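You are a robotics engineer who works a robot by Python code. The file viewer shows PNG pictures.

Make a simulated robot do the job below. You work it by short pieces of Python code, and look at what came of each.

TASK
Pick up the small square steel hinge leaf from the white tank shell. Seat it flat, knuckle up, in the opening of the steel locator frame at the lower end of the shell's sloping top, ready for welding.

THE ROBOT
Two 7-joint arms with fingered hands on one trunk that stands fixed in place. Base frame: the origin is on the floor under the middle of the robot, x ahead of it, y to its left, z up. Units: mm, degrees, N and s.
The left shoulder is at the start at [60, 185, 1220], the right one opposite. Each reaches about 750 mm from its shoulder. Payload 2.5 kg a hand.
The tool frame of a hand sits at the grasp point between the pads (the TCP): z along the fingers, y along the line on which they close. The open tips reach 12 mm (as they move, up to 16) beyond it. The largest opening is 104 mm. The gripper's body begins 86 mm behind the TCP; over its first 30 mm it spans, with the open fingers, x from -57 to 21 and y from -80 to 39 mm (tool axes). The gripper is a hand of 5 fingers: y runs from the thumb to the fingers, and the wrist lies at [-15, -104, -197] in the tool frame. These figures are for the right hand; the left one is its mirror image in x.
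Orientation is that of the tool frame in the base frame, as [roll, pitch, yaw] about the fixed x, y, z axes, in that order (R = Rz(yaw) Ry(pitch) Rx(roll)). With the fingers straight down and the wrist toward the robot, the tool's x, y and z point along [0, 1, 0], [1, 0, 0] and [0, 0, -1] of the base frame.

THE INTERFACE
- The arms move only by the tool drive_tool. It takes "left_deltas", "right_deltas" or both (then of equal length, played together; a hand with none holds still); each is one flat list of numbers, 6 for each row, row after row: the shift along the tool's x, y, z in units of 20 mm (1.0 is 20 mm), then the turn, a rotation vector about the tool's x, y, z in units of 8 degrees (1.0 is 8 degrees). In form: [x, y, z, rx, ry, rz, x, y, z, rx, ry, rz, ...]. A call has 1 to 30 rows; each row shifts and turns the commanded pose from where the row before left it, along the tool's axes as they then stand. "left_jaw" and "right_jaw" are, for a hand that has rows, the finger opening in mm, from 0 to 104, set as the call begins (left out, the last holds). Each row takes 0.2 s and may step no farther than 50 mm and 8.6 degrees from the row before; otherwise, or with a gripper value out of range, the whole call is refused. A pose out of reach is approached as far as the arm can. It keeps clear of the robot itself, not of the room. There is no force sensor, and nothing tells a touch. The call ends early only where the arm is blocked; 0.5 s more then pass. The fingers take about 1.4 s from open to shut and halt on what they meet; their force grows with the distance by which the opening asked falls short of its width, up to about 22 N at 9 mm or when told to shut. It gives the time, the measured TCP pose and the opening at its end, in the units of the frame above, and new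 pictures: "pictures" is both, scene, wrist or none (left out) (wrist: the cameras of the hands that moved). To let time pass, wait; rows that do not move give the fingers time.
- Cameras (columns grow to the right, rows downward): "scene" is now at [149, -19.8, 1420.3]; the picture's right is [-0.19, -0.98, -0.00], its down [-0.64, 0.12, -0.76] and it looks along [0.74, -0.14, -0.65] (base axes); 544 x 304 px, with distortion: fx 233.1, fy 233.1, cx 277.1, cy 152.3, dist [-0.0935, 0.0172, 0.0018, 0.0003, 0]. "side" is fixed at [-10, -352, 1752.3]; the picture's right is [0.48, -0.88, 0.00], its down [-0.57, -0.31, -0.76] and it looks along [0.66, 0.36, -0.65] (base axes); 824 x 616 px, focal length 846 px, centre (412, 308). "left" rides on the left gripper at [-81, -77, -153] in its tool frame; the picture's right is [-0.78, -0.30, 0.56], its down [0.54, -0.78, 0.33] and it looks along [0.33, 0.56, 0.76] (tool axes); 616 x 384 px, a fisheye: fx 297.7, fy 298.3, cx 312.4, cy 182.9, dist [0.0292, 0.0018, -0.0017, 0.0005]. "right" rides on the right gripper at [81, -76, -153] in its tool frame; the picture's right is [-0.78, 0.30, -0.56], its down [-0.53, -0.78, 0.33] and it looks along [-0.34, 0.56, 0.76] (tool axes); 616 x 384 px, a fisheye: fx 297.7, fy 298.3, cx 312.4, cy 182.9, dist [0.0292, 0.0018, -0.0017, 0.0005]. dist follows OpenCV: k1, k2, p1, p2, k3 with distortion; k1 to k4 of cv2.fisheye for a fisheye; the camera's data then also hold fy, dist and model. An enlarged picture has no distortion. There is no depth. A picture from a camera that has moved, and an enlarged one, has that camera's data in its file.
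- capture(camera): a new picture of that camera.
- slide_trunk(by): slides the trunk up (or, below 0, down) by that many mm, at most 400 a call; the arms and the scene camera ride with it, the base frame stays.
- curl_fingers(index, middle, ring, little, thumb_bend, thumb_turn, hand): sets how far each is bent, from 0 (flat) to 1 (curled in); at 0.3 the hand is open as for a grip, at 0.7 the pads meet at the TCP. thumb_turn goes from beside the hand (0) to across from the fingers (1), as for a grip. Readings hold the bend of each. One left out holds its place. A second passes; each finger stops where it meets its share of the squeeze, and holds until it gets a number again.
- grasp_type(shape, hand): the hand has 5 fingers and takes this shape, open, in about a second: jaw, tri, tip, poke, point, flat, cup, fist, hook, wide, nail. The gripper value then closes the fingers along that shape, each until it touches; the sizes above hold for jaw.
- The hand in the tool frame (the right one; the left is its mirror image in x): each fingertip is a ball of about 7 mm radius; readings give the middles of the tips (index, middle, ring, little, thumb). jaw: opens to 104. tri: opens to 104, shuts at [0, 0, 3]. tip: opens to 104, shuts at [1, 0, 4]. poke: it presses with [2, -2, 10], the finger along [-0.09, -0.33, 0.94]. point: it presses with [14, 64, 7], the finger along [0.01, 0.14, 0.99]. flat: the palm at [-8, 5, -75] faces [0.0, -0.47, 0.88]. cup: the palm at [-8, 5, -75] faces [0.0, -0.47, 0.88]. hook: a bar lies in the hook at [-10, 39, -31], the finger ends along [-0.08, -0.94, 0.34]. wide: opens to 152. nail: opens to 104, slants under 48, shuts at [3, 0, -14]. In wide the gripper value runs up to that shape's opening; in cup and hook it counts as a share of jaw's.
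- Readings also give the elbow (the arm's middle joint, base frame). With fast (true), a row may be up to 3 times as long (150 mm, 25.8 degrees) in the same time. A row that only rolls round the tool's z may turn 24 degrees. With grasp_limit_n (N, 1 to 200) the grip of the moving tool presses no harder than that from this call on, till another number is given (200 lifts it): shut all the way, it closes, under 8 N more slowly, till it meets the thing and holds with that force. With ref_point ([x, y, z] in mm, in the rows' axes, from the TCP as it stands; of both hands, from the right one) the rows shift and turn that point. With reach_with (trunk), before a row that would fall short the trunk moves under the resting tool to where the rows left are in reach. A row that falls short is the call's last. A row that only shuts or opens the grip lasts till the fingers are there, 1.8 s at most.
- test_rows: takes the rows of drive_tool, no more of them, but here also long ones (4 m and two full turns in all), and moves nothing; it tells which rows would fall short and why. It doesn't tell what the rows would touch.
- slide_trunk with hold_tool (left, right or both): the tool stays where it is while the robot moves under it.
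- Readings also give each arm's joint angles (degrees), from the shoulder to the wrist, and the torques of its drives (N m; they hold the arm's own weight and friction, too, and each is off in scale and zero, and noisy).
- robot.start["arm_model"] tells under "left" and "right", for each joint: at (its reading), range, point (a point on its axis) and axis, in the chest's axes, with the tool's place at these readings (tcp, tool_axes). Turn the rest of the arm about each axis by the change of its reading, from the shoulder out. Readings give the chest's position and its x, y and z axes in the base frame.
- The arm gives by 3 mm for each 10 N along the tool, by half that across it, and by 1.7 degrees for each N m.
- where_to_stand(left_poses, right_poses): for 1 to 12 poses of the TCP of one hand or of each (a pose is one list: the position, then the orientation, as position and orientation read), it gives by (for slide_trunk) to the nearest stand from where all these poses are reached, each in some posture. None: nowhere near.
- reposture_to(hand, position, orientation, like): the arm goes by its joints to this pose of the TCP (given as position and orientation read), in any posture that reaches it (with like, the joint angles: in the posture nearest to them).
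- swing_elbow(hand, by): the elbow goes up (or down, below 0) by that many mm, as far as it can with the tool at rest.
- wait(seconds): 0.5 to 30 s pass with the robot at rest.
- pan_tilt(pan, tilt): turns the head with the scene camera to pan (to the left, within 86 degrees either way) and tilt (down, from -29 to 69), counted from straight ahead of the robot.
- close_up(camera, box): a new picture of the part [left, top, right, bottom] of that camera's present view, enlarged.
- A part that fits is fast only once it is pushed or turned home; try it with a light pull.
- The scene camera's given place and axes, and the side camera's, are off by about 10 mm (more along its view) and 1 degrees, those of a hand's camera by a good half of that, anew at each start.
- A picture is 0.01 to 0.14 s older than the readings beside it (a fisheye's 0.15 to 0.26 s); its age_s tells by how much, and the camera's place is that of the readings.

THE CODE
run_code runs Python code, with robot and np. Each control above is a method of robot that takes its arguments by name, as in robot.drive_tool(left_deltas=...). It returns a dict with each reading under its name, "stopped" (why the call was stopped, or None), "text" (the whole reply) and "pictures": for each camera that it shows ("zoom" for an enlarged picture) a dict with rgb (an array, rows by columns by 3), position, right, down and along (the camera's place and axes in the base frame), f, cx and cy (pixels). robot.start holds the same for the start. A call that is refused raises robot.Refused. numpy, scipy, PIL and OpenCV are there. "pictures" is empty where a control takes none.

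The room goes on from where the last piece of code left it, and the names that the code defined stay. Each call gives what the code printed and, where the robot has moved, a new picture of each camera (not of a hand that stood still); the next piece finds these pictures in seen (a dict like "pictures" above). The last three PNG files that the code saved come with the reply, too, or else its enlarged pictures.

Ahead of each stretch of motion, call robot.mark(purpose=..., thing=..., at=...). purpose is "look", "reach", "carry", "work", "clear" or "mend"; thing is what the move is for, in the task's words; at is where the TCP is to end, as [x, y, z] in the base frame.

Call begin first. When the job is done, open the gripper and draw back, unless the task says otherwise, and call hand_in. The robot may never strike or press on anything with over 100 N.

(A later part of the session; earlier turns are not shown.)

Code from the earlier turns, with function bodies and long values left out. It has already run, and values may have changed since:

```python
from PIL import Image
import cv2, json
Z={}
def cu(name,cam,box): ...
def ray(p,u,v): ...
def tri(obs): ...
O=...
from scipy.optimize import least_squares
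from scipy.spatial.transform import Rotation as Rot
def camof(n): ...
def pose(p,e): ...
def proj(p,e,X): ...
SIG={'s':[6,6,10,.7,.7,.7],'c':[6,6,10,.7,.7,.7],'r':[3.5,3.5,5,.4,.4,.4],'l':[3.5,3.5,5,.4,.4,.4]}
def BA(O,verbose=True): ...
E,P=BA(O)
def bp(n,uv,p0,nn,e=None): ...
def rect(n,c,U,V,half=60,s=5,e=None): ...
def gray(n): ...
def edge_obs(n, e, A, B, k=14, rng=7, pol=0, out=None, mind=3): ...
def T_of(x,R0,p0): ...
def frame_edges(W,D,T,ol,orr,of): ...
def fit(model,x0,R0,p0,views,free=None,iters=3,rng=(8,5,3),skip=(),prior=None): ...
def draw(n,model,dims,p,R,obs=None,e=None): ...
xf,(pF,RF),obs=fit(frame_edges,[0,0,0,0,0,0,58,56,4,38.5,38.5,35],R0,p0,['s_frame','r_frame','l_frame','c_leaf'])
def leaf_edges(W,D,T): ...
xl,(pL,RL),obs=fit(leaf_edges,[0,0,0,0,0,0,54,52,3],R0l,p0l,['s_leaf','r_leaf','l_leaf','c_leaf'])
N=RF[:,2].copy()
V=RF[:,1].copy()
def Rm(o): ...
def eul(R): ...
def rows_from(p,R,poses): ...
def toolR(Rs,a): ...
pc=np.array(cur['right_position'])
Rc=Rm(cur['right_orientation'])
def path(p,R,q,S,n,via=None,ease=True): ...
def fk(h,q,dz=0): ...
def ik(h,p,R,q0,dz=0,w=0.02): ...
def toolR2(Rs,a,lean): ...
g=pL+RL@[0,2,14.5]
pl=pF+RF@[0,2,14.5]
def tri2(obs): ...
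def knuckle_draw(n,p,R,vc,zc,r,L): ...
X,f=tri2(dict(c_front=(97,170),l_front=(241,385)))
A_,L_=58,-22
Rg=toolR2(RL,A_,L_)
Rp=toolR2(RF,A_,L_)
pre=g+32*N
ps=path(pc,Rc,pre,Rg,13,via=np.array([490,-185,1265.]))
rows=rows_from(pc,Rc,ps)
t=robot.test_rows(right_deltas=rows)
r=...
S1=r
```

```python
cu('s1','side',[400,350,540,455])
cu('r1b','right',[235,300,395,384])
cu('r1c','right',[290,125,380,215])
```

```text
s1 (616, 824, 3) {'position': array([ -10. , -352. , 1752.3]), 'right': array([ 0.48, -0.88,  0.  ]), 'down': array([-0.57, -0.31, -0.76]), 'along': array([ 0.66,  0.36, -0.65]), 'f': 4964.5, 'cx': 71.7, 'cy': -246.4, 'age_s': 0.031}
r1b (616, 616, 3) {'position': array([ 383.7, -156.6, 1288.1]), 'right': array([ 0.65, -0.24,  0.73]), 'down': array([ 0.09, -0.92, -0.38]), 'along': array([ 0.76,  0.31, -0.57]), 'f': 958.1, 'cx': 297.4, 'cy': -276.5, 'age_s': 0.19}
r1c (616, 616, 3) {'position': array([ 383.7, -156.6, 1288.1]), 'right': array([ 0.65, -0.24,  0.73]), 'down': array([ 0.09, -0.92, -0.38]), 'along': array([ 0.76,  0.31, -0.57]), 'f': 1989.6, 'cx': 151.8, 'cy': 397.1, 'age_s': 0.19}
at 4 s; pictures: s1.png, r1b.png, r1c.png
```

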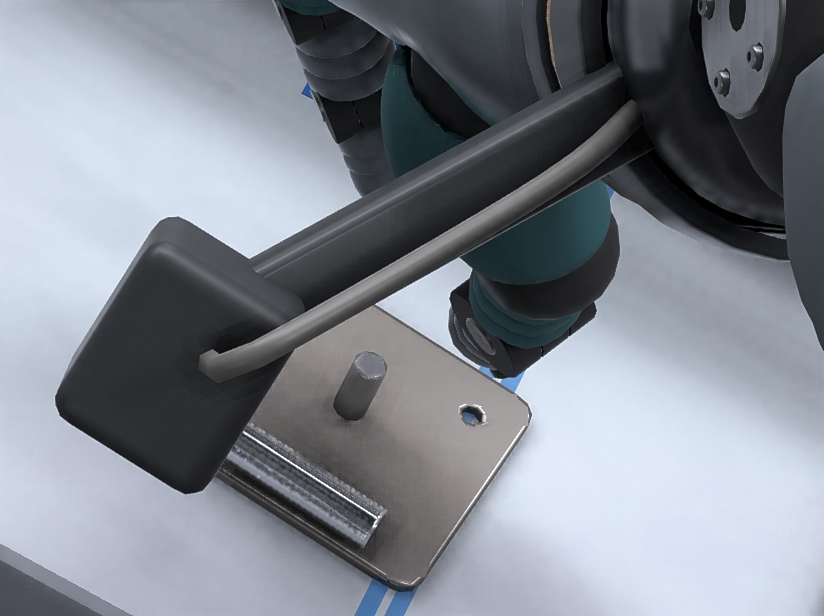

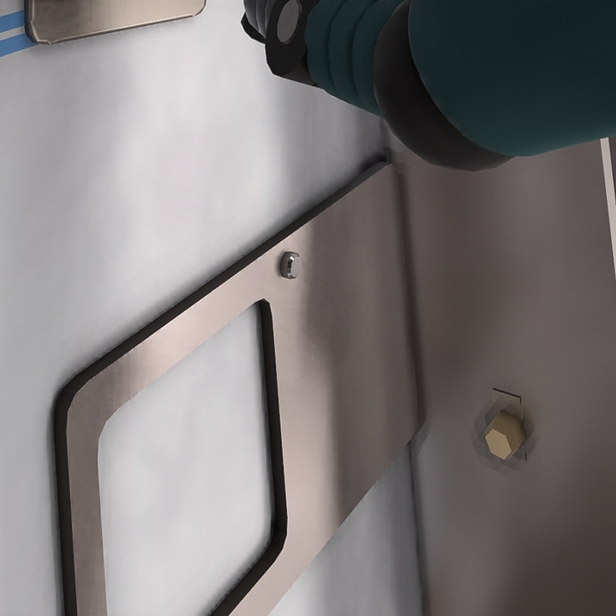

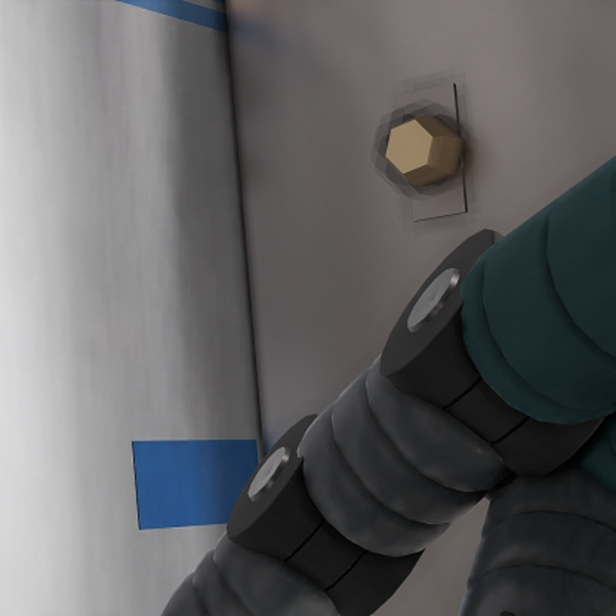

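```python
O['h1'].update(r1=(278,169),l1=(74,389),c1=(154,201))
O['h2'].update(r1=(278,384),l1=(195,335),c1=(234,211),s1=(472,414))
O['stud'].update(r1=(272,278),l1=(171,363),c1=(211,200),s1=(370,364))
O['bolt'].update(r1b=(295,265),l1=(354,144),c1=(357,179))
O['pNL'].update(r1=(429,64.5),r1c=(133,441),c1=(81,145))
O['pNR'].update(r1=(432,122.5),r1c=(140,529),c1=(107,147))
O['br1'].update(r1c=(409,148))
O['br2'].update(r1b=(498,441),c1=(436,92))
O['ln2'].update(l1=(425,497));O['ln2'].pop('c_leaf')
O['idx1']=dict(r1=(487,197),l1=(130,268),c1=(201,111))
O['thb1']=dict(r1=(415,400),l1=(276,260),c1=(282,144))
def toolpose(r):return np.array(r['right_position']),Rm(r['right_orientation'])
p1,R1=toolpose(S1);ft=np.array(S1['right_fingertips'])
PRI={'idx1':(p1+R1@ft[0],.8),'thb1':(p1+R1@ft[4],.8)}
def grp(n):return n[0]+str(np.round(Z[n]['position'],1).tolist())
def BA2(O,PRI,verbose=True):
    names=list(O);cams='scrl';G=sorted({grp(n) for o in O.values() for n in o if n[0]!='s'});ng=len(G)
    gi={n:(G.index(grp(n)) if n[0]!='s' else None) for o in O.values() for n in o}
    x0=np.r_[np.zeros(24+6*ng),np.concatenate([P[k] if k in P else tri(O[k])[0] for k in names])];b=24+6*ng
    def ee(x,n):return x[6*cams.index(n[0]):][:6]+(0 if gi[n] is None else x[24+6*gi[n]:][:6])
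    def res(x):
        r=[]
        for i,c in enumerate(cams):r+=list(x[6*i:6*i+6]/SIG[c])
        for i in range(ng):r+=list(x[24+6*i:30+6*i]/[.5,.5,.5,.1,.1,.1])
        PS={n:pose(Z[n],ee(x,n)) for n in gi}
        for j,k in enumerate(names):
            X=x[b+3*j:b+3+3*j];w=2.5 if k[:3] in('idx','thb') else 1
            if k in PRI:r+=list((X-PRI[k][0])/PRI[k][1])
            for n,uv in O[k].items():
                o,R=PS[n];c=(X-o)@R;p=Z[n];r+=[(c[0]/c[2]*p['f']+p['cx']-uv[0])/w,(c[1]/c[2]*p['f']+p['cy']-uv[1])/w]
        return np.array(r)
    x=least_squares(res,x0,loss='soft_l1',f_scale=1.5).x
    E={c:x[6*i:6*i+6] for i,c in enumerate(cams)};EG={g_:E[g_[0]]+x[24+6*i:30+6*i] for i,g_ in enumerate(G)}
    Pn={k:x[b+3*j:b+3+3*j] for j,k in enumerate(names)}
    if verbose:
        for c in cams:print(c,E[c])
        for i,g_ in enumerate(G):print(g_,x[24+6*i:30+6*i])
        for k in names:print(k,Pn[k],'max res',max((np.linalg.norm(proj(Z[n],ee(x,n),Pn[k])[0]-uv).round(1),n) for n,uv in O[k].items()),(Pn[k]-PRI[k][0]) if k in PRI else '')
    return E,EG,Pn
E,EG,P=BA2(O,PRI)
class EE(dict):pass
def camof(n):
    k=grp(n)
    if k in EG:E[k]=EG[k];return k
    return n[0]
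xf,(pF,RF),obs=fit(frame_edges,[0,0,0,0,0,0,*xf[6:]],RF,P['bolt']-RF@[-32.17,35.12,5.71],['s_frame','r_frame','l_frame','c_leaf','c1'])
xl,(pL,RL),obs=fit(leaf_edges,[0,0,0,0,0,0,*xl[6:]],RL,P['stud']-RL@[-.2,1.96,14.33],['s_leaf','r_leaf','l_leaf','c_leaf','l1'])
print(pF,RF.T,pL,RL.T,(pL-pF)@RF,sep='\n')
for k in['h1','h2','stud','idx1','thb1']:print(k,(P[k]-pL)@RL)
for k in['pFL','pFR','pNL','pNR','ln2','bolt','bolt2','br1','br2']:print(k,(P[k]-pF)@RF)
def circ(n,X,rad,im=None):
    im=Z[n]['rgb'].copy() if im is None else im;o,R=pose(Z[n],E[camof(n)]);d=(X-o)/np.linalg.norm(X-o);a=np.cross(d,[0,0,1]);a/=np.linalg.norm(a);b=np.cross(d,a)
    th=np.linspace(0,2*np.pi,50)[:,None];q=proj(Z[n],E[camof(n)],X+rad*(np.cos(th)*a+np.sin(th)*b));cv2.polylines(im,[(q*16).astype(np.int32)],True,(0,255,0),1,cv2.LINE_AA,4);return im
Image.fromarray(np.hstack([circ(n,P['thb1'],7.7,circ(n,P['idx1'],7)) for n in['r1','l1']])).save('a.png')
```

```text
s [ 1.91 -3.73 -0.12  0.58 -0.03 -0.06]
c [-5.24 -2.91  0.12  0.51 -0.69  0.26]
r [-3.89 -1.81  3.89 -0.22 -0.21 -0.31]
l [ 3.32  1.5   3.19 -0.19 -0.19  0.25]
c[149.0, -19.8, 1420.3] [ 0.04 -0.03 -0.07 -0.   -0.01  0.02]
c[150.1, -18.9, 1420.2] [-0.07  0.01  0.07  0.01 -0.01 -0.01]
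l[363.6, -32.4, 1459.8] [ 0.05  0.2   0.14  0.04 -0.01  0.06]
l[363.6, -32.7, 1460.0] [ 0.   -0.17 -0.11 -0.05  0.   -0.04]
r[341.3, -267.5, 1430.3] [ 0.04  0.14  0.01 -0.03  0.03  0.01]
r[383.7, -156.6, 1288.1] [-0.11 -0.18  0.03  0.02 -0.04 -0.02]
h1 [ 537.73  -97.94 1125.29] max res (np.float64(0.8), 'l1') 
h2 [ 537.   -132.49 1115.75] max res (np.float64(1.2), 'l1') 
stud [ 524.2  -118.44 1133.16] max res (np.float64(2.1), 'r_leaf') 
bolt [ 571.88 -202.14 1098.19] max res (np.float64(1.9), 'r1b') 
bolt2 [ 533.45  216.36 1219.4 ] max res (np.float64(0.2), 'c_frame2') 
pFL [ 614.96  -72.11 1123.99] max res (np.float64(0.6), 'r_leaf') 
pFR [ 616.21  -83.16 1120.6 ] max res (np.float64(0.8), 'c_leaf') 
pNL [ 584.61  -75.21 1125.6 ] max res (np.float64(1.4), 'c1') 
pNR [ 585.56  -86.53 1122.4 ] max res (np.float64(1.0), 'r1') 
br1 [ 608.45  -46.04 1165.6 ] max res (np.float64(0.9), 'r_patch') 
br2 [ 628.08 -262.46 1103.92] max res (np.float64(1.4), 'l_frame') 
ln2 [ 464.59 -139.47 1117.22] max res (np.float64(8.3), 'l1') 
idx1 [ 536.1  -116.71 1168.46] max res (np.float64(4.1), 'l1') [-0.18 -1.53  0.31]
thb1 [ 518.01 -142.8  1162.16] max res (np.float64(4.1), 'c1') [ 0.6   0.9  -0.08]
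rms 1.04 647 x [-0.1   0.51 -0.38 -0.31  0.22  0.01 58.06 55.64  3.67 37.83 38.05 34.8 ]
rms 0.65 277 x [-0.14 -0.    0.13 -0.04  0.17  0.01 54.21 51.64  2.67]
[ 539.89 -234.79 1085.02]
[[ 0.09 -0.96 -0.28]
 [ 0.99  0.11 -0.05]
 [ 0.08 -0.27  0.96]]
[ 521.23 -114.65 1119.67]
[[-0.02 -0.96 -0.27]
 [ 1.    0.01 -0.07]
 [ 0.07 -0.27  0.96]]
[-126.19   -7.49   -1.2 ]
h1 [-17.86  16.12   1.99]
h2 [17.99 15.92  2.27]
stud [-0.1   1.95 14.2 ]
idx1 [-11.6   11.25  48.43]
thb1 [15.48 -6.46 48.24]
pFL [-159.8    89.89   -1.47]
pFR [-148.17   90.13   -1.6 ]
pNL [-159.96   59.34   -1.43]
pNR [-148.17   59.24   -1.32]
ln2 [-106.77  -66.25   -1.12]
bolt [-32.08  34.58   6.15]
bolt2 [-469.47   34.84    4.49]
br1 [-196.97   84.12   30.75]
br2 [28.91 83.7  32.54]
at 4 s; pictures: a.png
```

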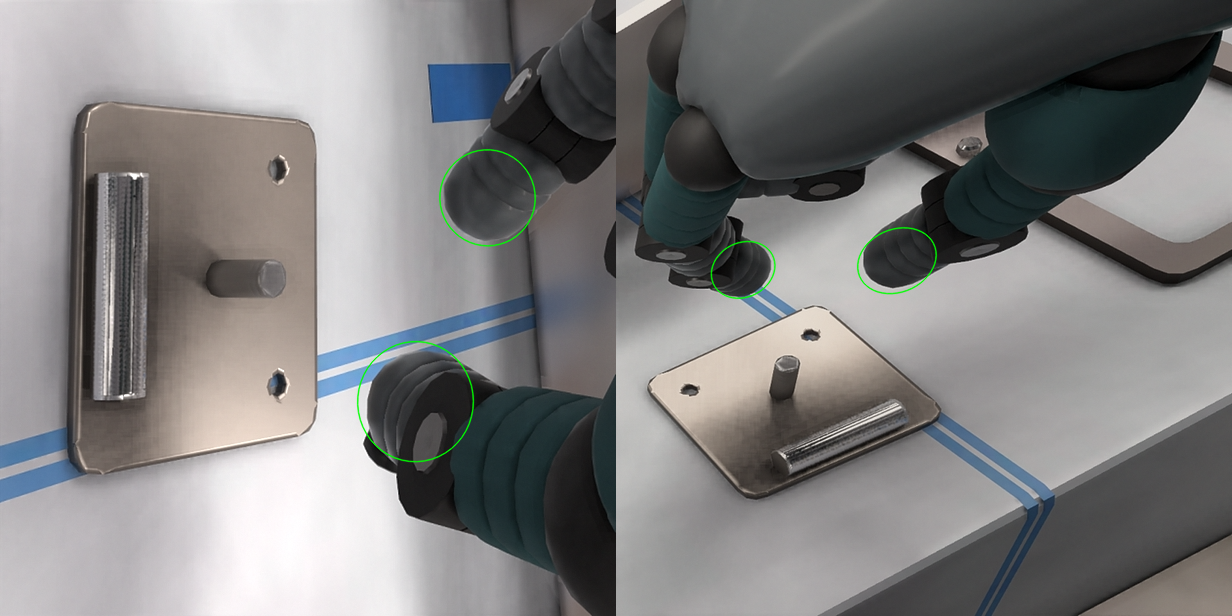

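```python
N=(RF[:,2]+RL[:,2]);N/=np.linalg.norm(N)
mid=(P['idx1']+P['thb1'])/2
tgt=pL+RL@[-0.1,1.95,11.7]
d=tgt-mid;print(d@RL)
g=p1+d
ps=path(p1,R1,g,R1,5,via=p1+d-0.5*(d@N)*N)
robot.mark(purpose="reach",thing="steel hinge leaf",at=[float(v) for v in g])
r=robot.drive_tool(right_deltas=rows_from(p1,R1,ps));S2=r
p2,R2=toolpose(r);print(r['stopped'],p2,g,(p2-g)@RL,r['right_orientation'],r['right_fingertips'],r['right_opening'],r['right_joint torques'])
cu('r2','right',[255,185,365,295]);cu('l2','left',[450,85,540,165]);cu('c2','scene',[268,110,328,160])
```

```text
[ -2.04  -0.44 -36.63]
None [ 520.6 -116.  1134.6] [ 523.56 -117.39 1134.06] [-1.44 -2.98 -0.08] [168.8, 9.7, 144.3] [[0.5, 16.8, 3.7], [-9.1, -4.1, -47.5], [-25.1, -6.8, -54.1], [-36.9, -7.8, -61.9], [0.2, -17.9, 3.0]] 19.4 [8.51, 2.2, 5.46, -2.29, 0.09, 0.84, -0.05]
r2 (616, 616, 3) {'position': array([ 377.6, -141.8, 1252. ]), 'right': array([ 0.64, -0.24,  0.73]), 'down': array([ 0.09, -0.92, -0.38]), 'along': array([ 0.76,  0.31, -0.57]), 'f': 1577.5, 'cx': 321.6, 'cy': -11.5, 'age_s': 0.198}
l2 (616, 616, 3) {'position': array([ 363.6,  -32.4, 1459.8]), 'right': array([-0.3 , -0.77, -0.56]), 'down': array([-0.78,  0.54, -0.33]), 'along': array([ 0.55,  0.34, -0.76]), 'f': 1279.0, 'cx': -633.3, 'cy': 617.0, 'age_s': 0.231}
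c2 (307, 544, 3) {'position': array([ 150. ,  -18.8, 1420.2]), 'right': array([-0.19, -0.98,  0.  ]), 'down': array([-0.64,  0.12, -0.76]), 'along': array([ 0.74, -0.14, -0.65]), 'f': 1421.8, 'cx': 143.3, 'cy': 260.1, 'age_s': 0.047}
at 7 s; pictures: scene, right, side, r2.png, l2.png, c2.png
```

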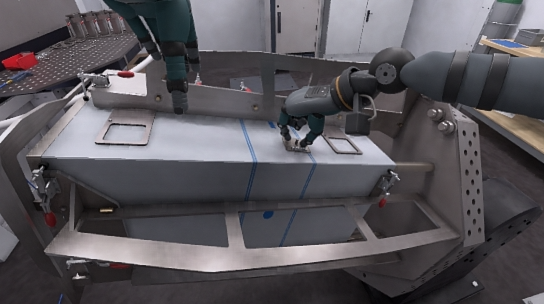

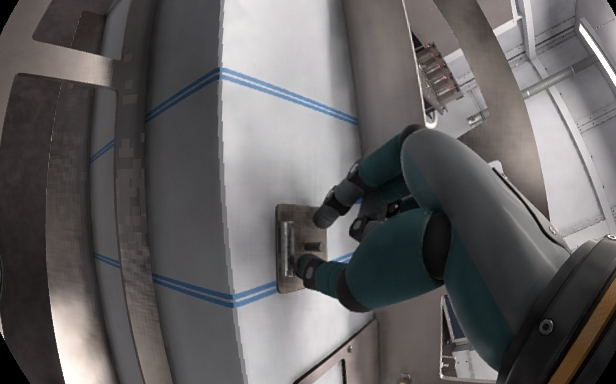

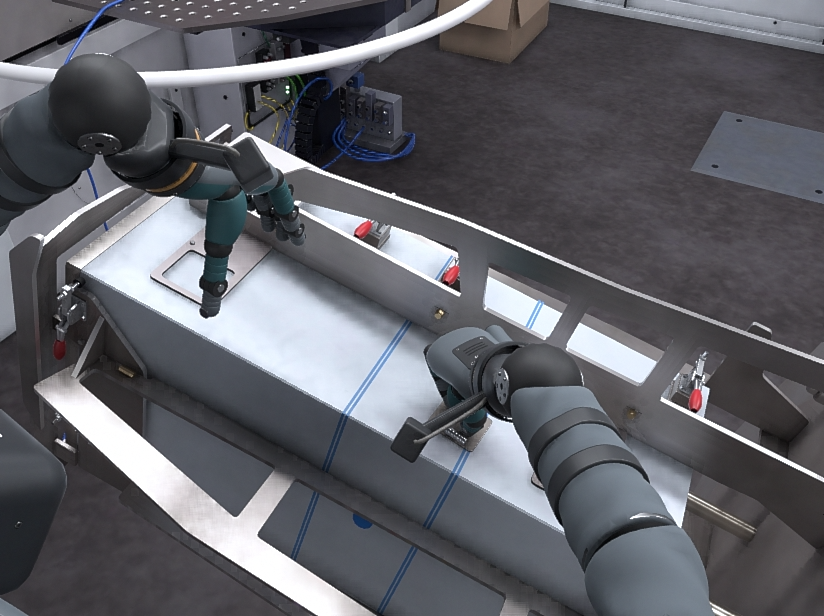

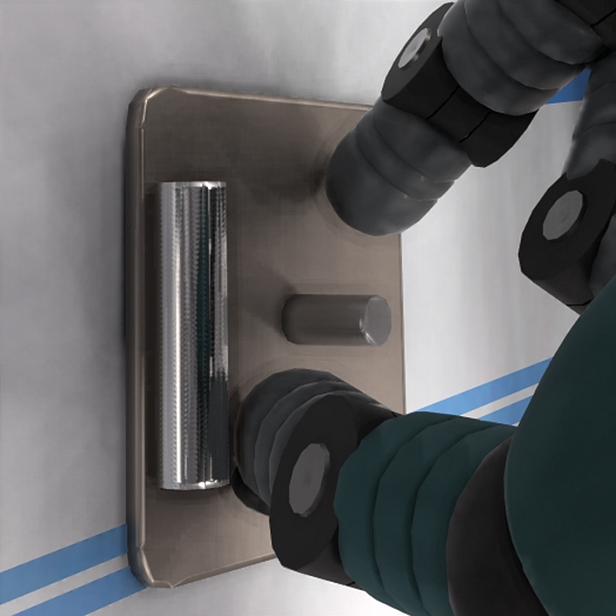

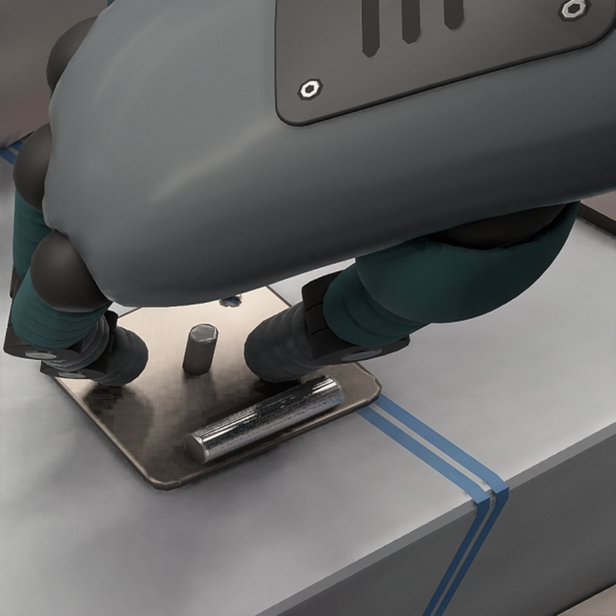

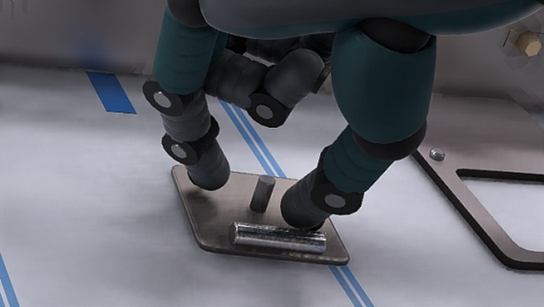

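```python
for rr,n in((robot.start,'r_leaf'),(S1,'r1'),(S2,'r2')):
    p,R=toolpose(rr);o,Rc_=pose(Z[n],np.zeros(6));print(n,(o-p)@R,eul(R.T@Rc_), 'fk diff',fk('right',rr['right_joint angles'])[0]-p)
print(S2['chest position'],S2['chest axes'],S1['right_joint angles'],S2['right_joint angles'])
# hand-camera pose from the leaf and the marks
def campose_fit(n,model,dims,p,R,pts,skip=()):
    e=E['r'].copy()
    for rng in(14,6,3):
        obs=[]
        for k,(A,B,out,pol) in model(*dims).items():
            if k in skip:continue
            for t,q,nr in edge_obs(n,e,p+R@A,p+R@B,rng=rng,pol=pol,out=R@np.array(out,float)):obs.append((p+R@(np.array(A)*(1-t)+np.array(B)*t),q,nr))
        X=np.array([o[0] for o in obs]);Q=np.array([o[1] for o in obs]);Nn=np.array([o[2] for o in obs])
        def res(e_):return np.r_[((proj(Z[n],e_,X)-Q)*Nn).sum(1)*.5,np.concatenate([proj(Z[n],e_,Xw)[0]-uv for Xw,uv in pts]),(e_-E['r'])/[2,2,2,.25,.25,.25]]
        s=least_squares(res,e,loss='soft_l1');e=s.x
    return e,s.fun
e2,f=campose_fit('r2',leaf_edges,xl[6:],pL,RL,[(P['stud'],(376,320))],skip=('right',));print(e2-E['r'],np.round(f[-8:],1))
o1,Rc1=pose(Z['r1'],E[camof('r1')]);o2,Rc2=pose(Z['r2'],e2)
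for k in('idx1','thb1'):print(k,(o2+Rc2@(Rc1.T@(P[k]-o1))-pL)@RL)
for k,o in dict(stud=dict(l2=(203,333),c2=(266,179)),idx=dict(l2=(120,356),c2=(208,169),r2=(376,184)),thb=dict(l2=(276,352),c2=(303,206),r2=(291,427))).items():
    X,f=tri2(o);print(k,(X-pL)@RL,f)
Image.fromarray(draw('r2',leaf_edges,xl[6:],pL,RL,e=e2)).save('a.png')
```

```text
r_leaf [  81.8   -76.37 -151.87] [ 23.69  33.8  159.2 ] fk diff [-4.77  2.7   0.72]
r1 [  78.61  -77.31 -152.59] [ 23.8   33.78 159.21] fk diff [-4.81  0.7   1.2 ]
r2 [  79.85  -76.63 -150.5 ] [ 23.8   33.88 159.21] fk diff [-3.56  1.05 -0.33]
[4.2, -1.5, 1220.0] [[1.0, 0.0, -0.0039], [0.0, 1.0, 0.0007], [0.0039, -0.0007, 1.0]] [-47.9, 132.4, 56.0, 93.0, 127.4, -40.1, -27.1] [-49.6, 133.1, 52.5, 98.0, 123.2, -32.7, -23.0]
[ 1.19 -0.04 -1.5   0.36 -0.06  0.67] [-0.1  3.5  0.6 -0.  -0.7  1.4 -0.3  2.7]
idx1 [-16.54   7.41  11.24]
thb1 [ 10.5  -10.35  10.71]
stud [ 1.63  2.65 13.28] [ 1.11 -0.82 -2.28  0.47]
idx [-15.46   8.14  10.06] [-1.33  2.54  2.18  4.03  2.34  0.25]
thb [11.51 -9.55 10.09] [ 1.72  2.74 -5.59  4.23  2.94  1.24]
at 7 s; pictures: a.png
```

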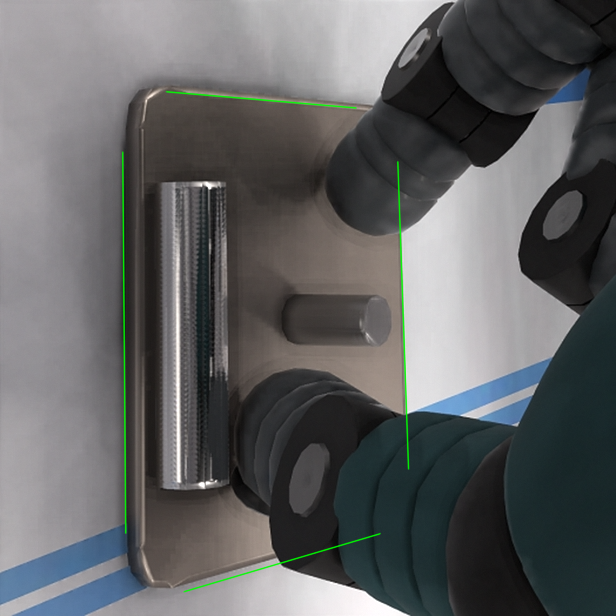

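```python
cu('r2m','right',[300,100,420,220])
xl2,(pL2,RL2),obs=fit(leaf_edges,[0,0,0,0,0,0,*xl[6:]],RL,pL,['l2','c2','r2'],free=[0,1,2,3,4,5],rng=(12,6,3),skip=[('l2','far'),('l2','right'),('r2','right'),('c2','right')])
print((pL2-pL)@RL)
print('bolt',proj(Z['c2'],E[camof('c2')],P['bolt']),proj(Z['c2'],E[camof('c2')],P['pNL']),proj(Z['c2'],E[camof('c2')],P['pNR']),proj(Z['l2'],E[camof('l2')],P['ln2']),proj(Z['l1'],E[camof('l1')],P['ln2']))
print(proj(Z['l2'],E[camof('l2')],P['stud']),proj(Z['l2'],E[camof('l2')],P['h2']),proj(Z['c2'],E[camof('c2')],P['stud']),proj(Z['r2'],E[camof('r2')],P['stud']))
Image.fromarray(np.hstack([draw(n,leaf_edges,xl[6:],pL,RL) for n in['r2','l2']])).save('a.png')
Image.fromarray(np.hstack([draw(n,leaf_edges,xl[6:],pL2,RL2,obs) for n in['r2','l2']])).save('b.png')
```

```text
r2m (616, 616, 3) {'position': array([ 377.6, -141.8, 1252. ]), 'right': array([ 0.64, -0.24,  0.73]), 'down': array([ 0.09, -0.92, -0.38]), 'along': array([ 0.76,  0.31, -0.57]), 'f': 1436.2, 'cx': 61.4, 'cy': 427.5, 'age_s': 0.189}
rms 1.16 88 x [ 1.67 -0.84  0.18 -0.4   0.92  2.09 54.21 51.64  2.67]
[ 1.67 -0.84  0.18]
bolt [[437.68 151.94]] [[105.87 111.01]] [[135.75 113.4 ]] [[482.55 491.85]] [[416.89 498.98]]
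[[199.53 334.56]] [[226.15 300.78]] [[260.27 177.68]] [[380.78 316.13]]
at 7 s; pictures: r2m.png, a.png, b.png
```

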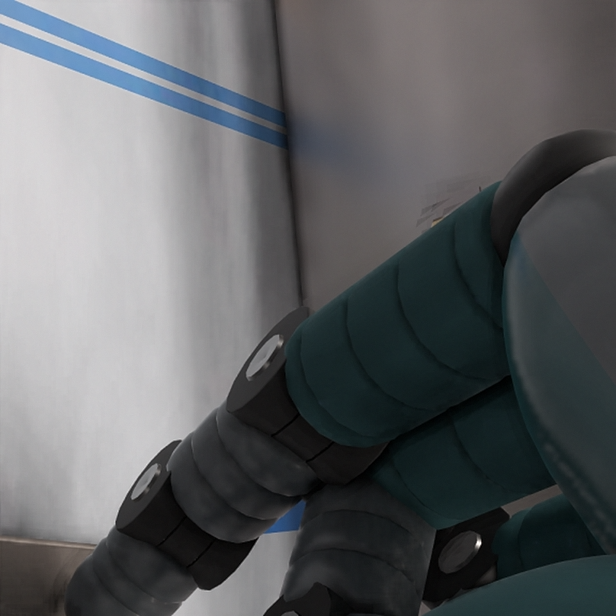

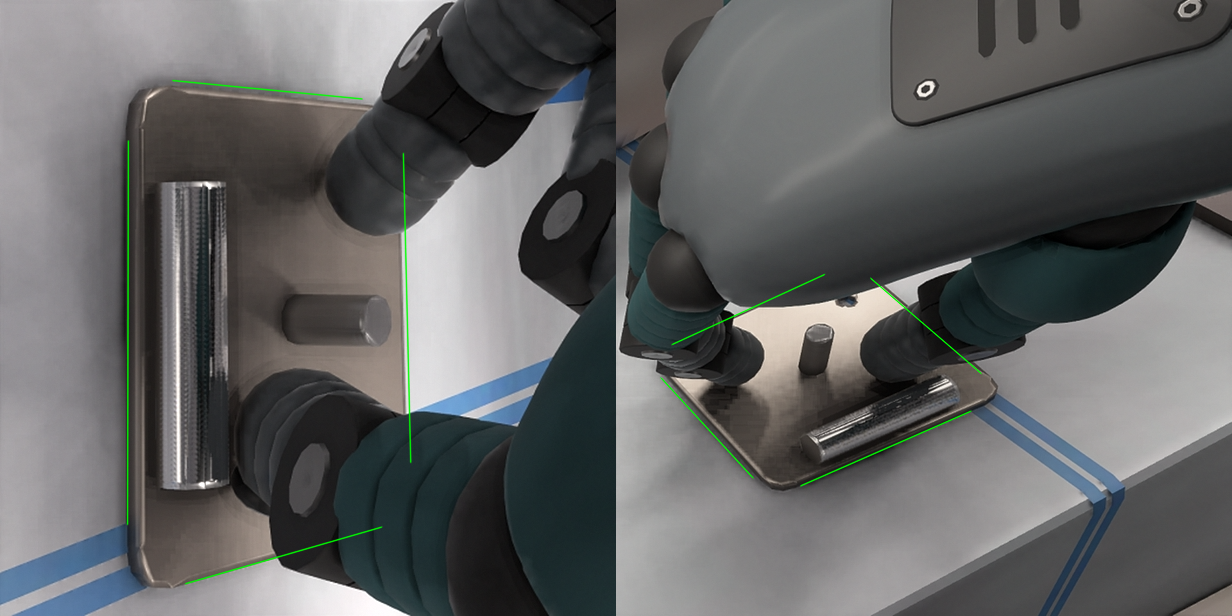

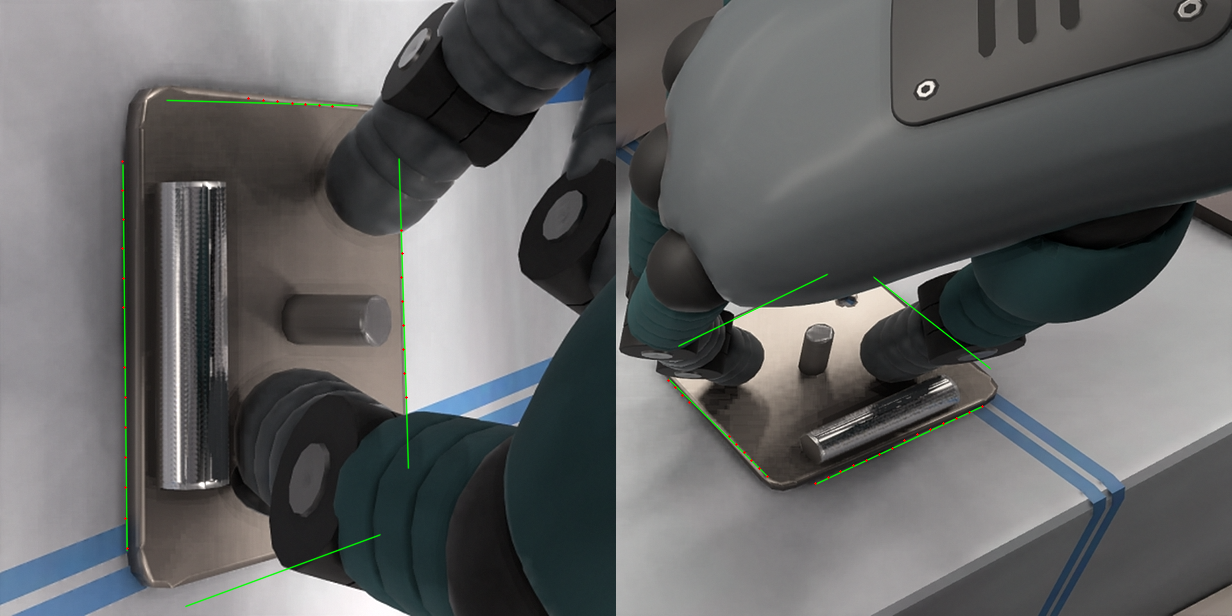

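```python
d=RL@[3.1,3.3,0.8]
g=p2+d
robot.mark(purpose="reach",thing="steel hinge leaf",at=[float(v) for v in g])
r=robot.drive_tool(right_deltas=rows_from(p2,R2,path(p2,R2,g,R2,2)),right_jaw=13);S3=r
p3,R3=toolpose(r);print(r['stopped'],p3,(p3-p2)@RL,r['right_orientation'],r['right_fingertips'],r['right_opening'],r['right_joint torques'])
cu('r3','right',[255,185,365,295]);cu('l3','left',[450,85,540,165]);cu('c3','scene',[268,110,328,160])
print((Z['r3']['position']-Z['r2']['position'])@RL)
```

```text
None [ 525.4 -118.5 1135.4] [2.11 4.72 1.8 ] [168.8, 9.8, 144.3] [[0.5, 10.5, 1.7], [-8.6, -3.6, -47.4], [-25.6, -7.4, -56.0], [-36.9, -7.3, -62.7], [0.4, -9.0, 2.4]] 14.6 [8.91, 1.54, 5.37, -2.13, 0.07, 0.88, 0.0]
r3 (616, 616, 3) {'position': array([ 381.9, -145.3, 1252.2]), 'right': array([ 0.64, -0.24,  0.73]), 'down': array([ 0.09, -0.92, -0.38]), 'along': array([ 0.76,  0.31, -0.57]), 'f': 1577.5, 'cx': 321.6, 'cy': -11.5, 'age_s': 0.188}
l3 (616, 616, 3) {'position': array([ 363.6,  -32.4, 1459.8]), 'right': array([-0.3 , -0.77, -0.56]), 'down': array([-0.78,  0.54, -0.33]), 'along': array([ 0.55,  0.34, -0.76]), 'f': 1279.0, 'cx': -633.3, 'cy': 617.0, 'age_s': 0.229}
c3 (307, 544, 3) {'position': array([ 150.1,  -18.8, 1420.2]), 'right': array([-0.19, -0.98,  0.  ]), 'down': array([-0.64,  0.12, -0.76]), 'along': array([ 0.74, -0.14, -0.65]), 'f': 1421.8, 'cx': 143.3, 'cy': 260.1, 'age_s': 0.047}
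[3.25 4.26 1.46]
at 8 s; pictures: scene, right, side, r3.png, l3.png, c3.png
```

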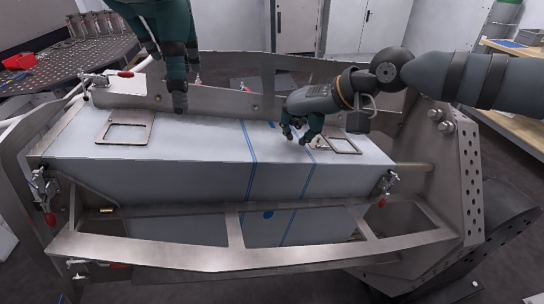

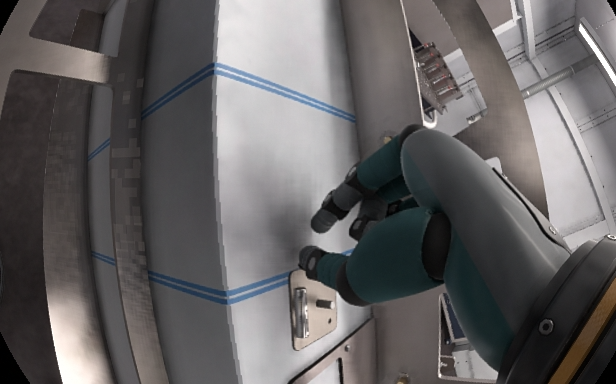

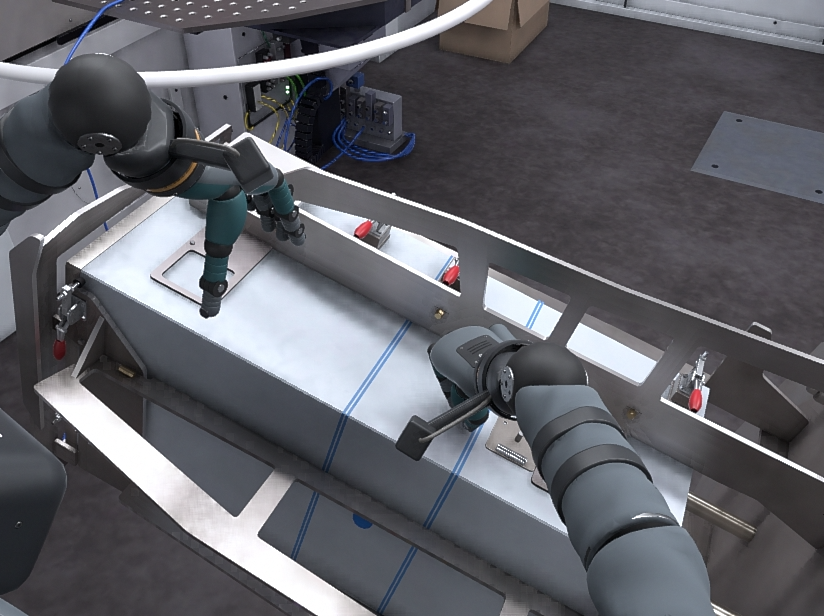

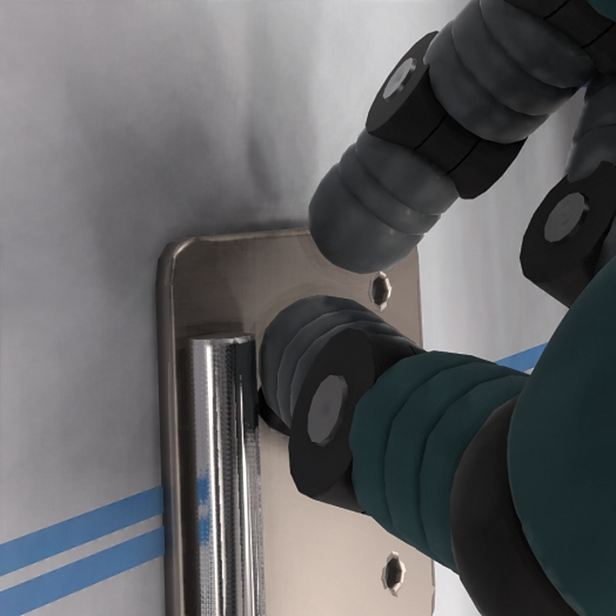

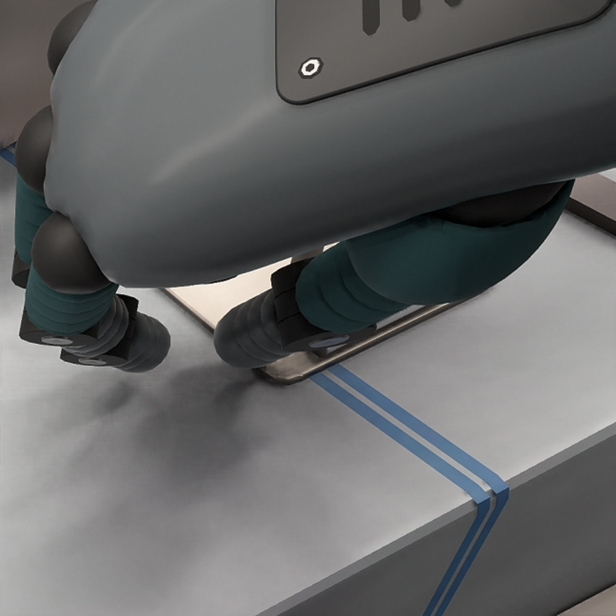

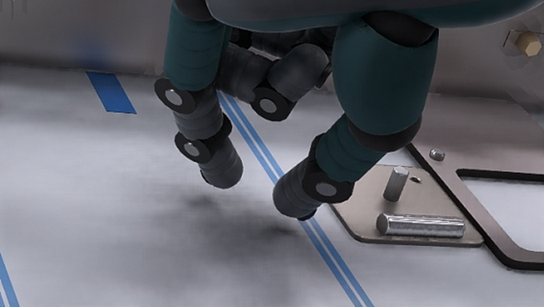

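```python
print(S3['text'])
c=robot.capture(camera='right');print(c['text'])
cu('r4','right',[265,200,385,384]);cu('c4','scene',[275,110,355,165]);cu('s4','side',[440,380,580,485])
```

```text
clock: 7.9
left_position: [441.0, 50.4, 1309.0]
left_orientation: [-179.8, -0.1, 90.0]
left_opening: 103.6
left_shape: jaw
left_bend: [0.3, 0.3, 0.3, 0.3, 0.3, 0.97]
left_fingertips: [[-5.5, 58.4, 2.5], [10.9, 58.7, 3.9], [27.8, 59.7, -0.1], [42.5, 57.1, -19.1], [-0.5, -59.1, 1.8]]
left_joint angles: [118.7, 20.8, -63.7, 85.9, 79.8, -112.4, 61.1]
left_joint torques: [9.8, 0.09, 3.46, -2.07, -0.53, 0.33, -0.08]
left_elbow: [284.6, 264.0, 1357.2]
right_position: [525.4, -118.5, 1135.4]
right_orientation: [168.8, 9.8, 144.3]
right_opening: 14.6
right_shape: tip
right_bend: [0.7, 0.93, 0.96, 0.97, 0.65, 1.0]
right_fingertips: [[0.5, 10.5, 1.7], [-8.6, -3.6, -47.4], [-25.6, -7.4, -56.0], [-36.9, -7.3, -62.7], [0.4, -9.0, 2.4]]
right_joint angles: [-50.3, 133.1, 53.1, 96.9, 123.7, -33.2, -24.2]
right_joint torques: [8.91, 1.54, 5.37, -2.13, 0.07, 0.88, 0.0]
right_elbow: [217.2, -371.0, 1334.6]
right joints allow a turn about the tool's z of: [10.0, -50.0]
trunk travel left (down, up): [-775.0, 75.0]
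chest position: [4.2, -1.5, 1219.9]
chest axes: [[1.0, 0.0, -0.004], [0.0, 1.0, 0.0008], [0.004, -0.0008, 1.0]]
head pan, tilt: [-10.7, 40.5]
taken
r4 (616, 616, 3) {'position': array([ 382. , -145.3, 1252.2]), 'right': array([ 0.64, -0.24,  0.73]), 'down': array([ 0.09, -0.92, -0.38]), 'along': array([ 0.76,  0.31, -0.57]), 'f': 826.6, 'cx': 265.2, 'cy': -47.5, 'age_s': 0.188}
c4 (307, 544, 3) {'position': array([ 150.1,  -18.8, 1420.2]), 'right': array([-0.19, -0.98,  0.  ]), 'down': array([-0.64,  0.12, -0.76]), 'along': array([ 0.74, -0.14, -0.65]), 'f': 1285.1, 'cx': 59.7, 'cy': 236.6, 'age_s': 0.047}
s4 (616, 824, 3) {'position': array([ -10. , -352. , 1752.3]), 'right': array([ 0.48, -0.88,  0.  ]), 'down': array([-0.57, -0.31, -0.76]), 'along': array([ 0.66,  0.36, -0.65]), 'f': 4964.5, 'cx': -162.9, 'cy': -422.4, 'age_s': 0.029}
at 8 s; pictures: r4.png, c4.png, s4.png
```

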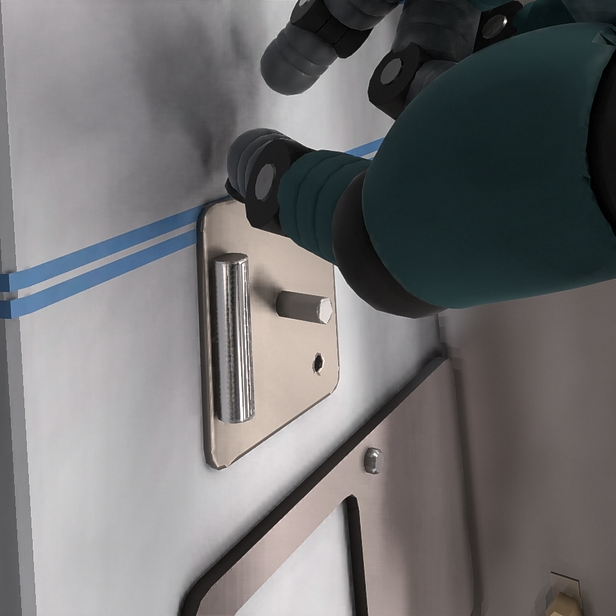

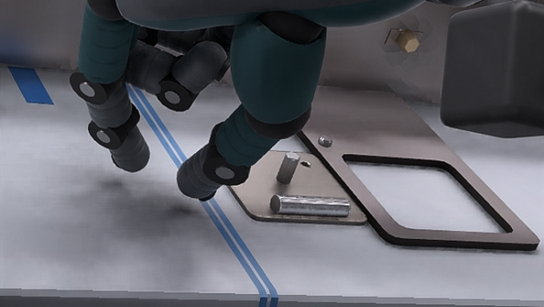

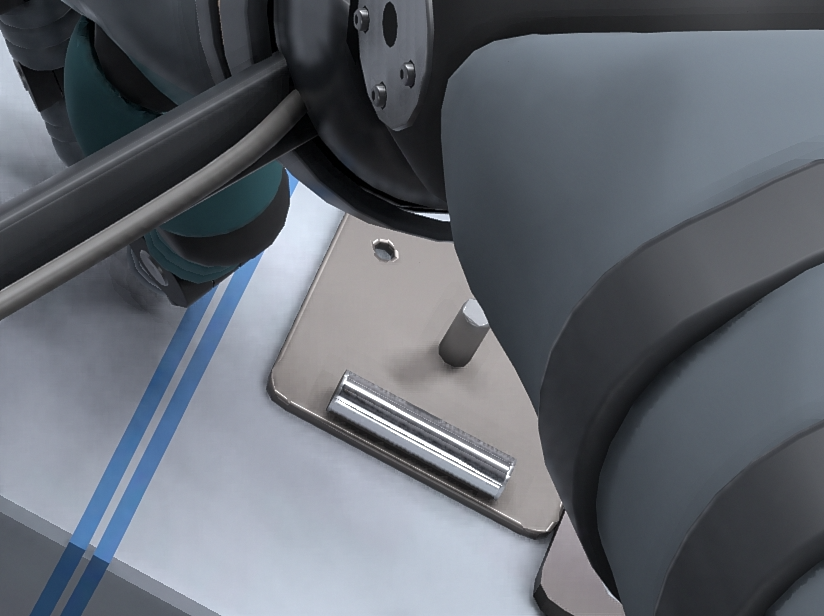

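```python
import time
time.sleep(1.0)
cu('r5','right',[265,200,385,384]);cu('c5','scene',[285,115,355,160]);cu('s5','side',[440,380,580,485])
c=robot.capture(camera='left');print({k:v for k,v in c.items() if k!='pictures'})
Image.fromarray(c['pictures']['left']['rgb']).save('lfull.png')
Image.fromarray(np.vstack([np.hstack([Z['r5']['rgb'],Z['s5']['rgb']])])).save('a.png')
Image.fromarray(Z['c5']['rgb']).resize((1088,614),Image.LANCZOS).save('b.png')
print(np.abs(Z['s5']['rgb'].astype(int)-Z['s4']['rgb']).mean())
```

```text
r5 (616, 616, 3) {'position': array([ 382. , -145.3, 1252.2]), 'right': array([ 0.64, -0.24,  0.73]), 'down': array([ 0.09, -0.92, -0.38]), 'along': array([ 0.76,  0.31, -0.57]), 'f': 826.6, 'cx': 265.2, 'cy': -47.5, 'age_s': 0.188}
c5 (307, 544, 3) {'position': array([ 150.1,  -18.8, 1420.2]), 'right': array([-0.19, -0.98,  0.  ]), 'down': array([-0.64,  0.12, -0.76]), 'along': array([ 0.74, -0.14, -0.65]), 'f': 1571.3, 'cx': -20.7, 'cy': 255.2, 'age_s': 0.047}
s5 (616, 824, 3) {'position': array([ -10. , -352. , 1752.3]), 'right': array([ 0.48, -0.88,  0.  ]), 'down': array([-0.57, -0.31, -0.76]), 'along': array([ 0.66,  0.36, -0.65]), 'f': 4964.5, 'cx': -162.9, 'cy': -422.4, 'age_s': 0.029}
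{'stopped': None, 'text': 'taken', 'taken': ''}
0.8427918663052159
at 8 s; pictures: lfull.png, a.png, b.png
```

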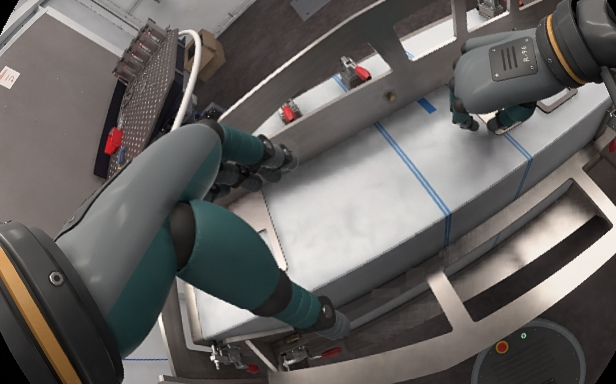

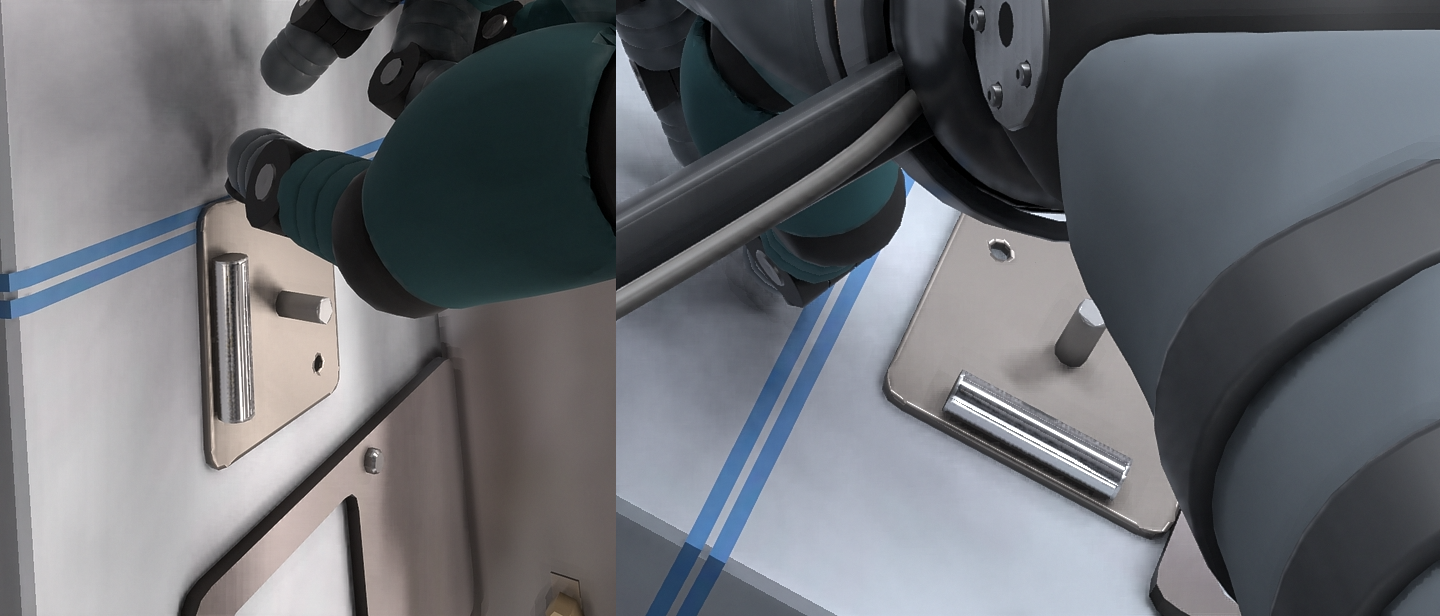

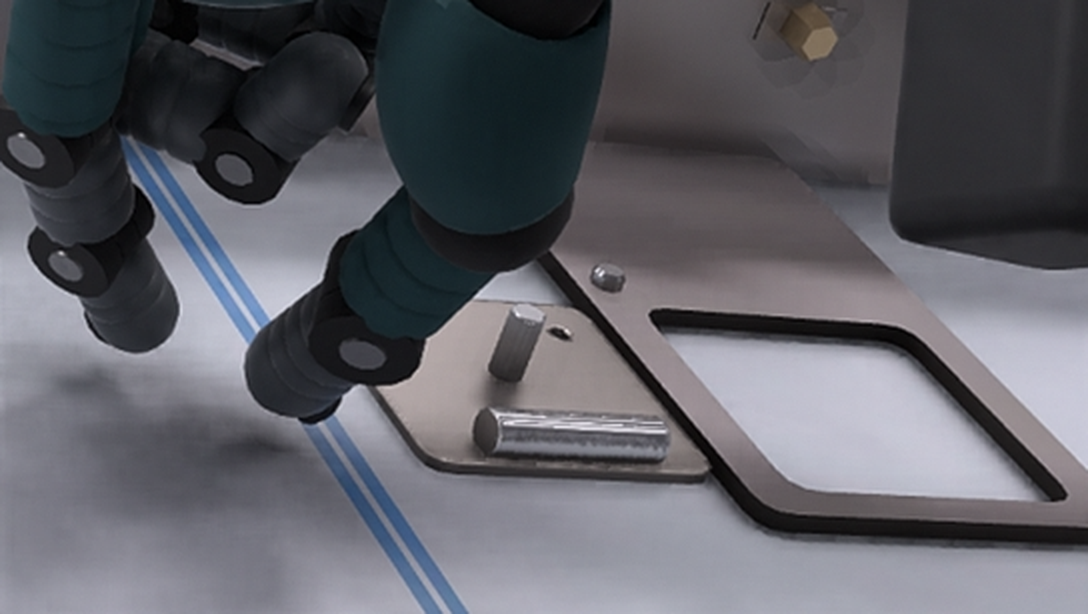

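```python
STUD=np.array([0,1.95,14.2]);H1=np.array([-17.9,16,2.15]);H2=np.array([17.9,16,2.15])
def fitpts(obs,p0,R0,free=(0,1,5),prior=None):
    free=list(free)
    def res(y):
        x=np.zeros(6);x[free]=y;p,R=T_of(x,R0,p0)
        return np.concatenate([proj(Z[n],E[camof(n)],p+R@X)[0]-uv for n,X,uv in obs])
    s=least_squares(res,np.zeros(len(free)));x=np.zeros(6);x[free]=s.x;print('fit',x,'res',np.round(s.fun,1));return T_of(x,R0,p0)
Rs0=RL@Rot.from_euler('z',6,degrees=True).as_matrix()
pL0,RL0=pL.copy(),RL.copy()
pa,Ra=fitpts([('s5',H1,(385,250)),('s5',STUD,(475,314)),('c5',STUD,(264.5,156)),('c5',H2,(280,166.5))],pL0+Rs0@[60,8,0],Rs0)
x5,(pL,RL),obs=fit(leaf_edges,[0,0,0,0,0,0,*xl[6:]],Ra,pa,['s5','c5'],free=[0,1,5],rng=(5,4,3),skip=[('s5','far'),('s5','right'),('c5','right'),('c5','far')])
print((pL-pF)@RF,eul(RF.T@RL),(pL-pL0)@RL0)
Image.fromarray(draw('s5',leaf_edges,xl[6:],pL,RL,obs)).save('a.png')
Image.fromarray(draw('c5',leaf_edges,xl[6:],pL,RL,obs)).resize((1088,614)).save('b.png')
q=np.array(S3['right_joint angles'])
for a,lean in((58,-22),(62,-22),(65,-22),(65,-26),(68,-28)):
    o=[]
    for pp,Rs in((pL+RL@STUD,RL),(pF+RF@STUD,RF)):
        qq,e,m=ik('right',pp+[-4,1,0],toolR2(Rs,a,lean),q);o.append(f'{np.round(qq)} err {e:.1f} marg {m:.0f}')
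    print(a,lean,*o,sep=' | ')
```

```text
fit [ 0.92  3.57  0.    0.    0.   -0.92] res [-0.8  0.3  0.9 -1.1 -0.3  0.3  0.9  1.3]
rms 0.29 49 x [ 0.55  0.51  0.    0.    0.    1.24 54.21 51.64  2.67]
[-64.73   4.63  -1.09] [ 0.32 -0.05  0.37] [59.87 18.43  0.  ]
58 | -22 | [-55. 128.  52.  86. 143. -39. -56.] err 0.0 marg 11 | [-57. 123.  50.  79. 149. -46. -69.] err 0.0 marg 9
62 | -22 | [-57. 128.  53.  84. 147. -42. -63.] err 0.0 marg 9 | [-59. 124.  52.  76. 152. -49. -75.] err 0.0 marg 7
65 | -22 | [-58. 128.  55.  82. 149. -44. -68.] err 0.0 marg 8 | [-61. 124.  53.  74. 154. -51. -80.] err 0.0 marg 5
65 | -26 | [-56. 126.  53.  87. 146. -39. -67.] err 0.0 marg 10 | [-58. 122.  51.  80. 152. -46. -80.] err 0.0 marg 8
68 | -28 | [-57. 125.  53.  88. 147. -38. -72.] err 0.0 marg 9 | [-59. 121.  52.  80. 153. -46. -84.] err 0.0 marg 7
at 8 s; pictures: a.png, b.png
```

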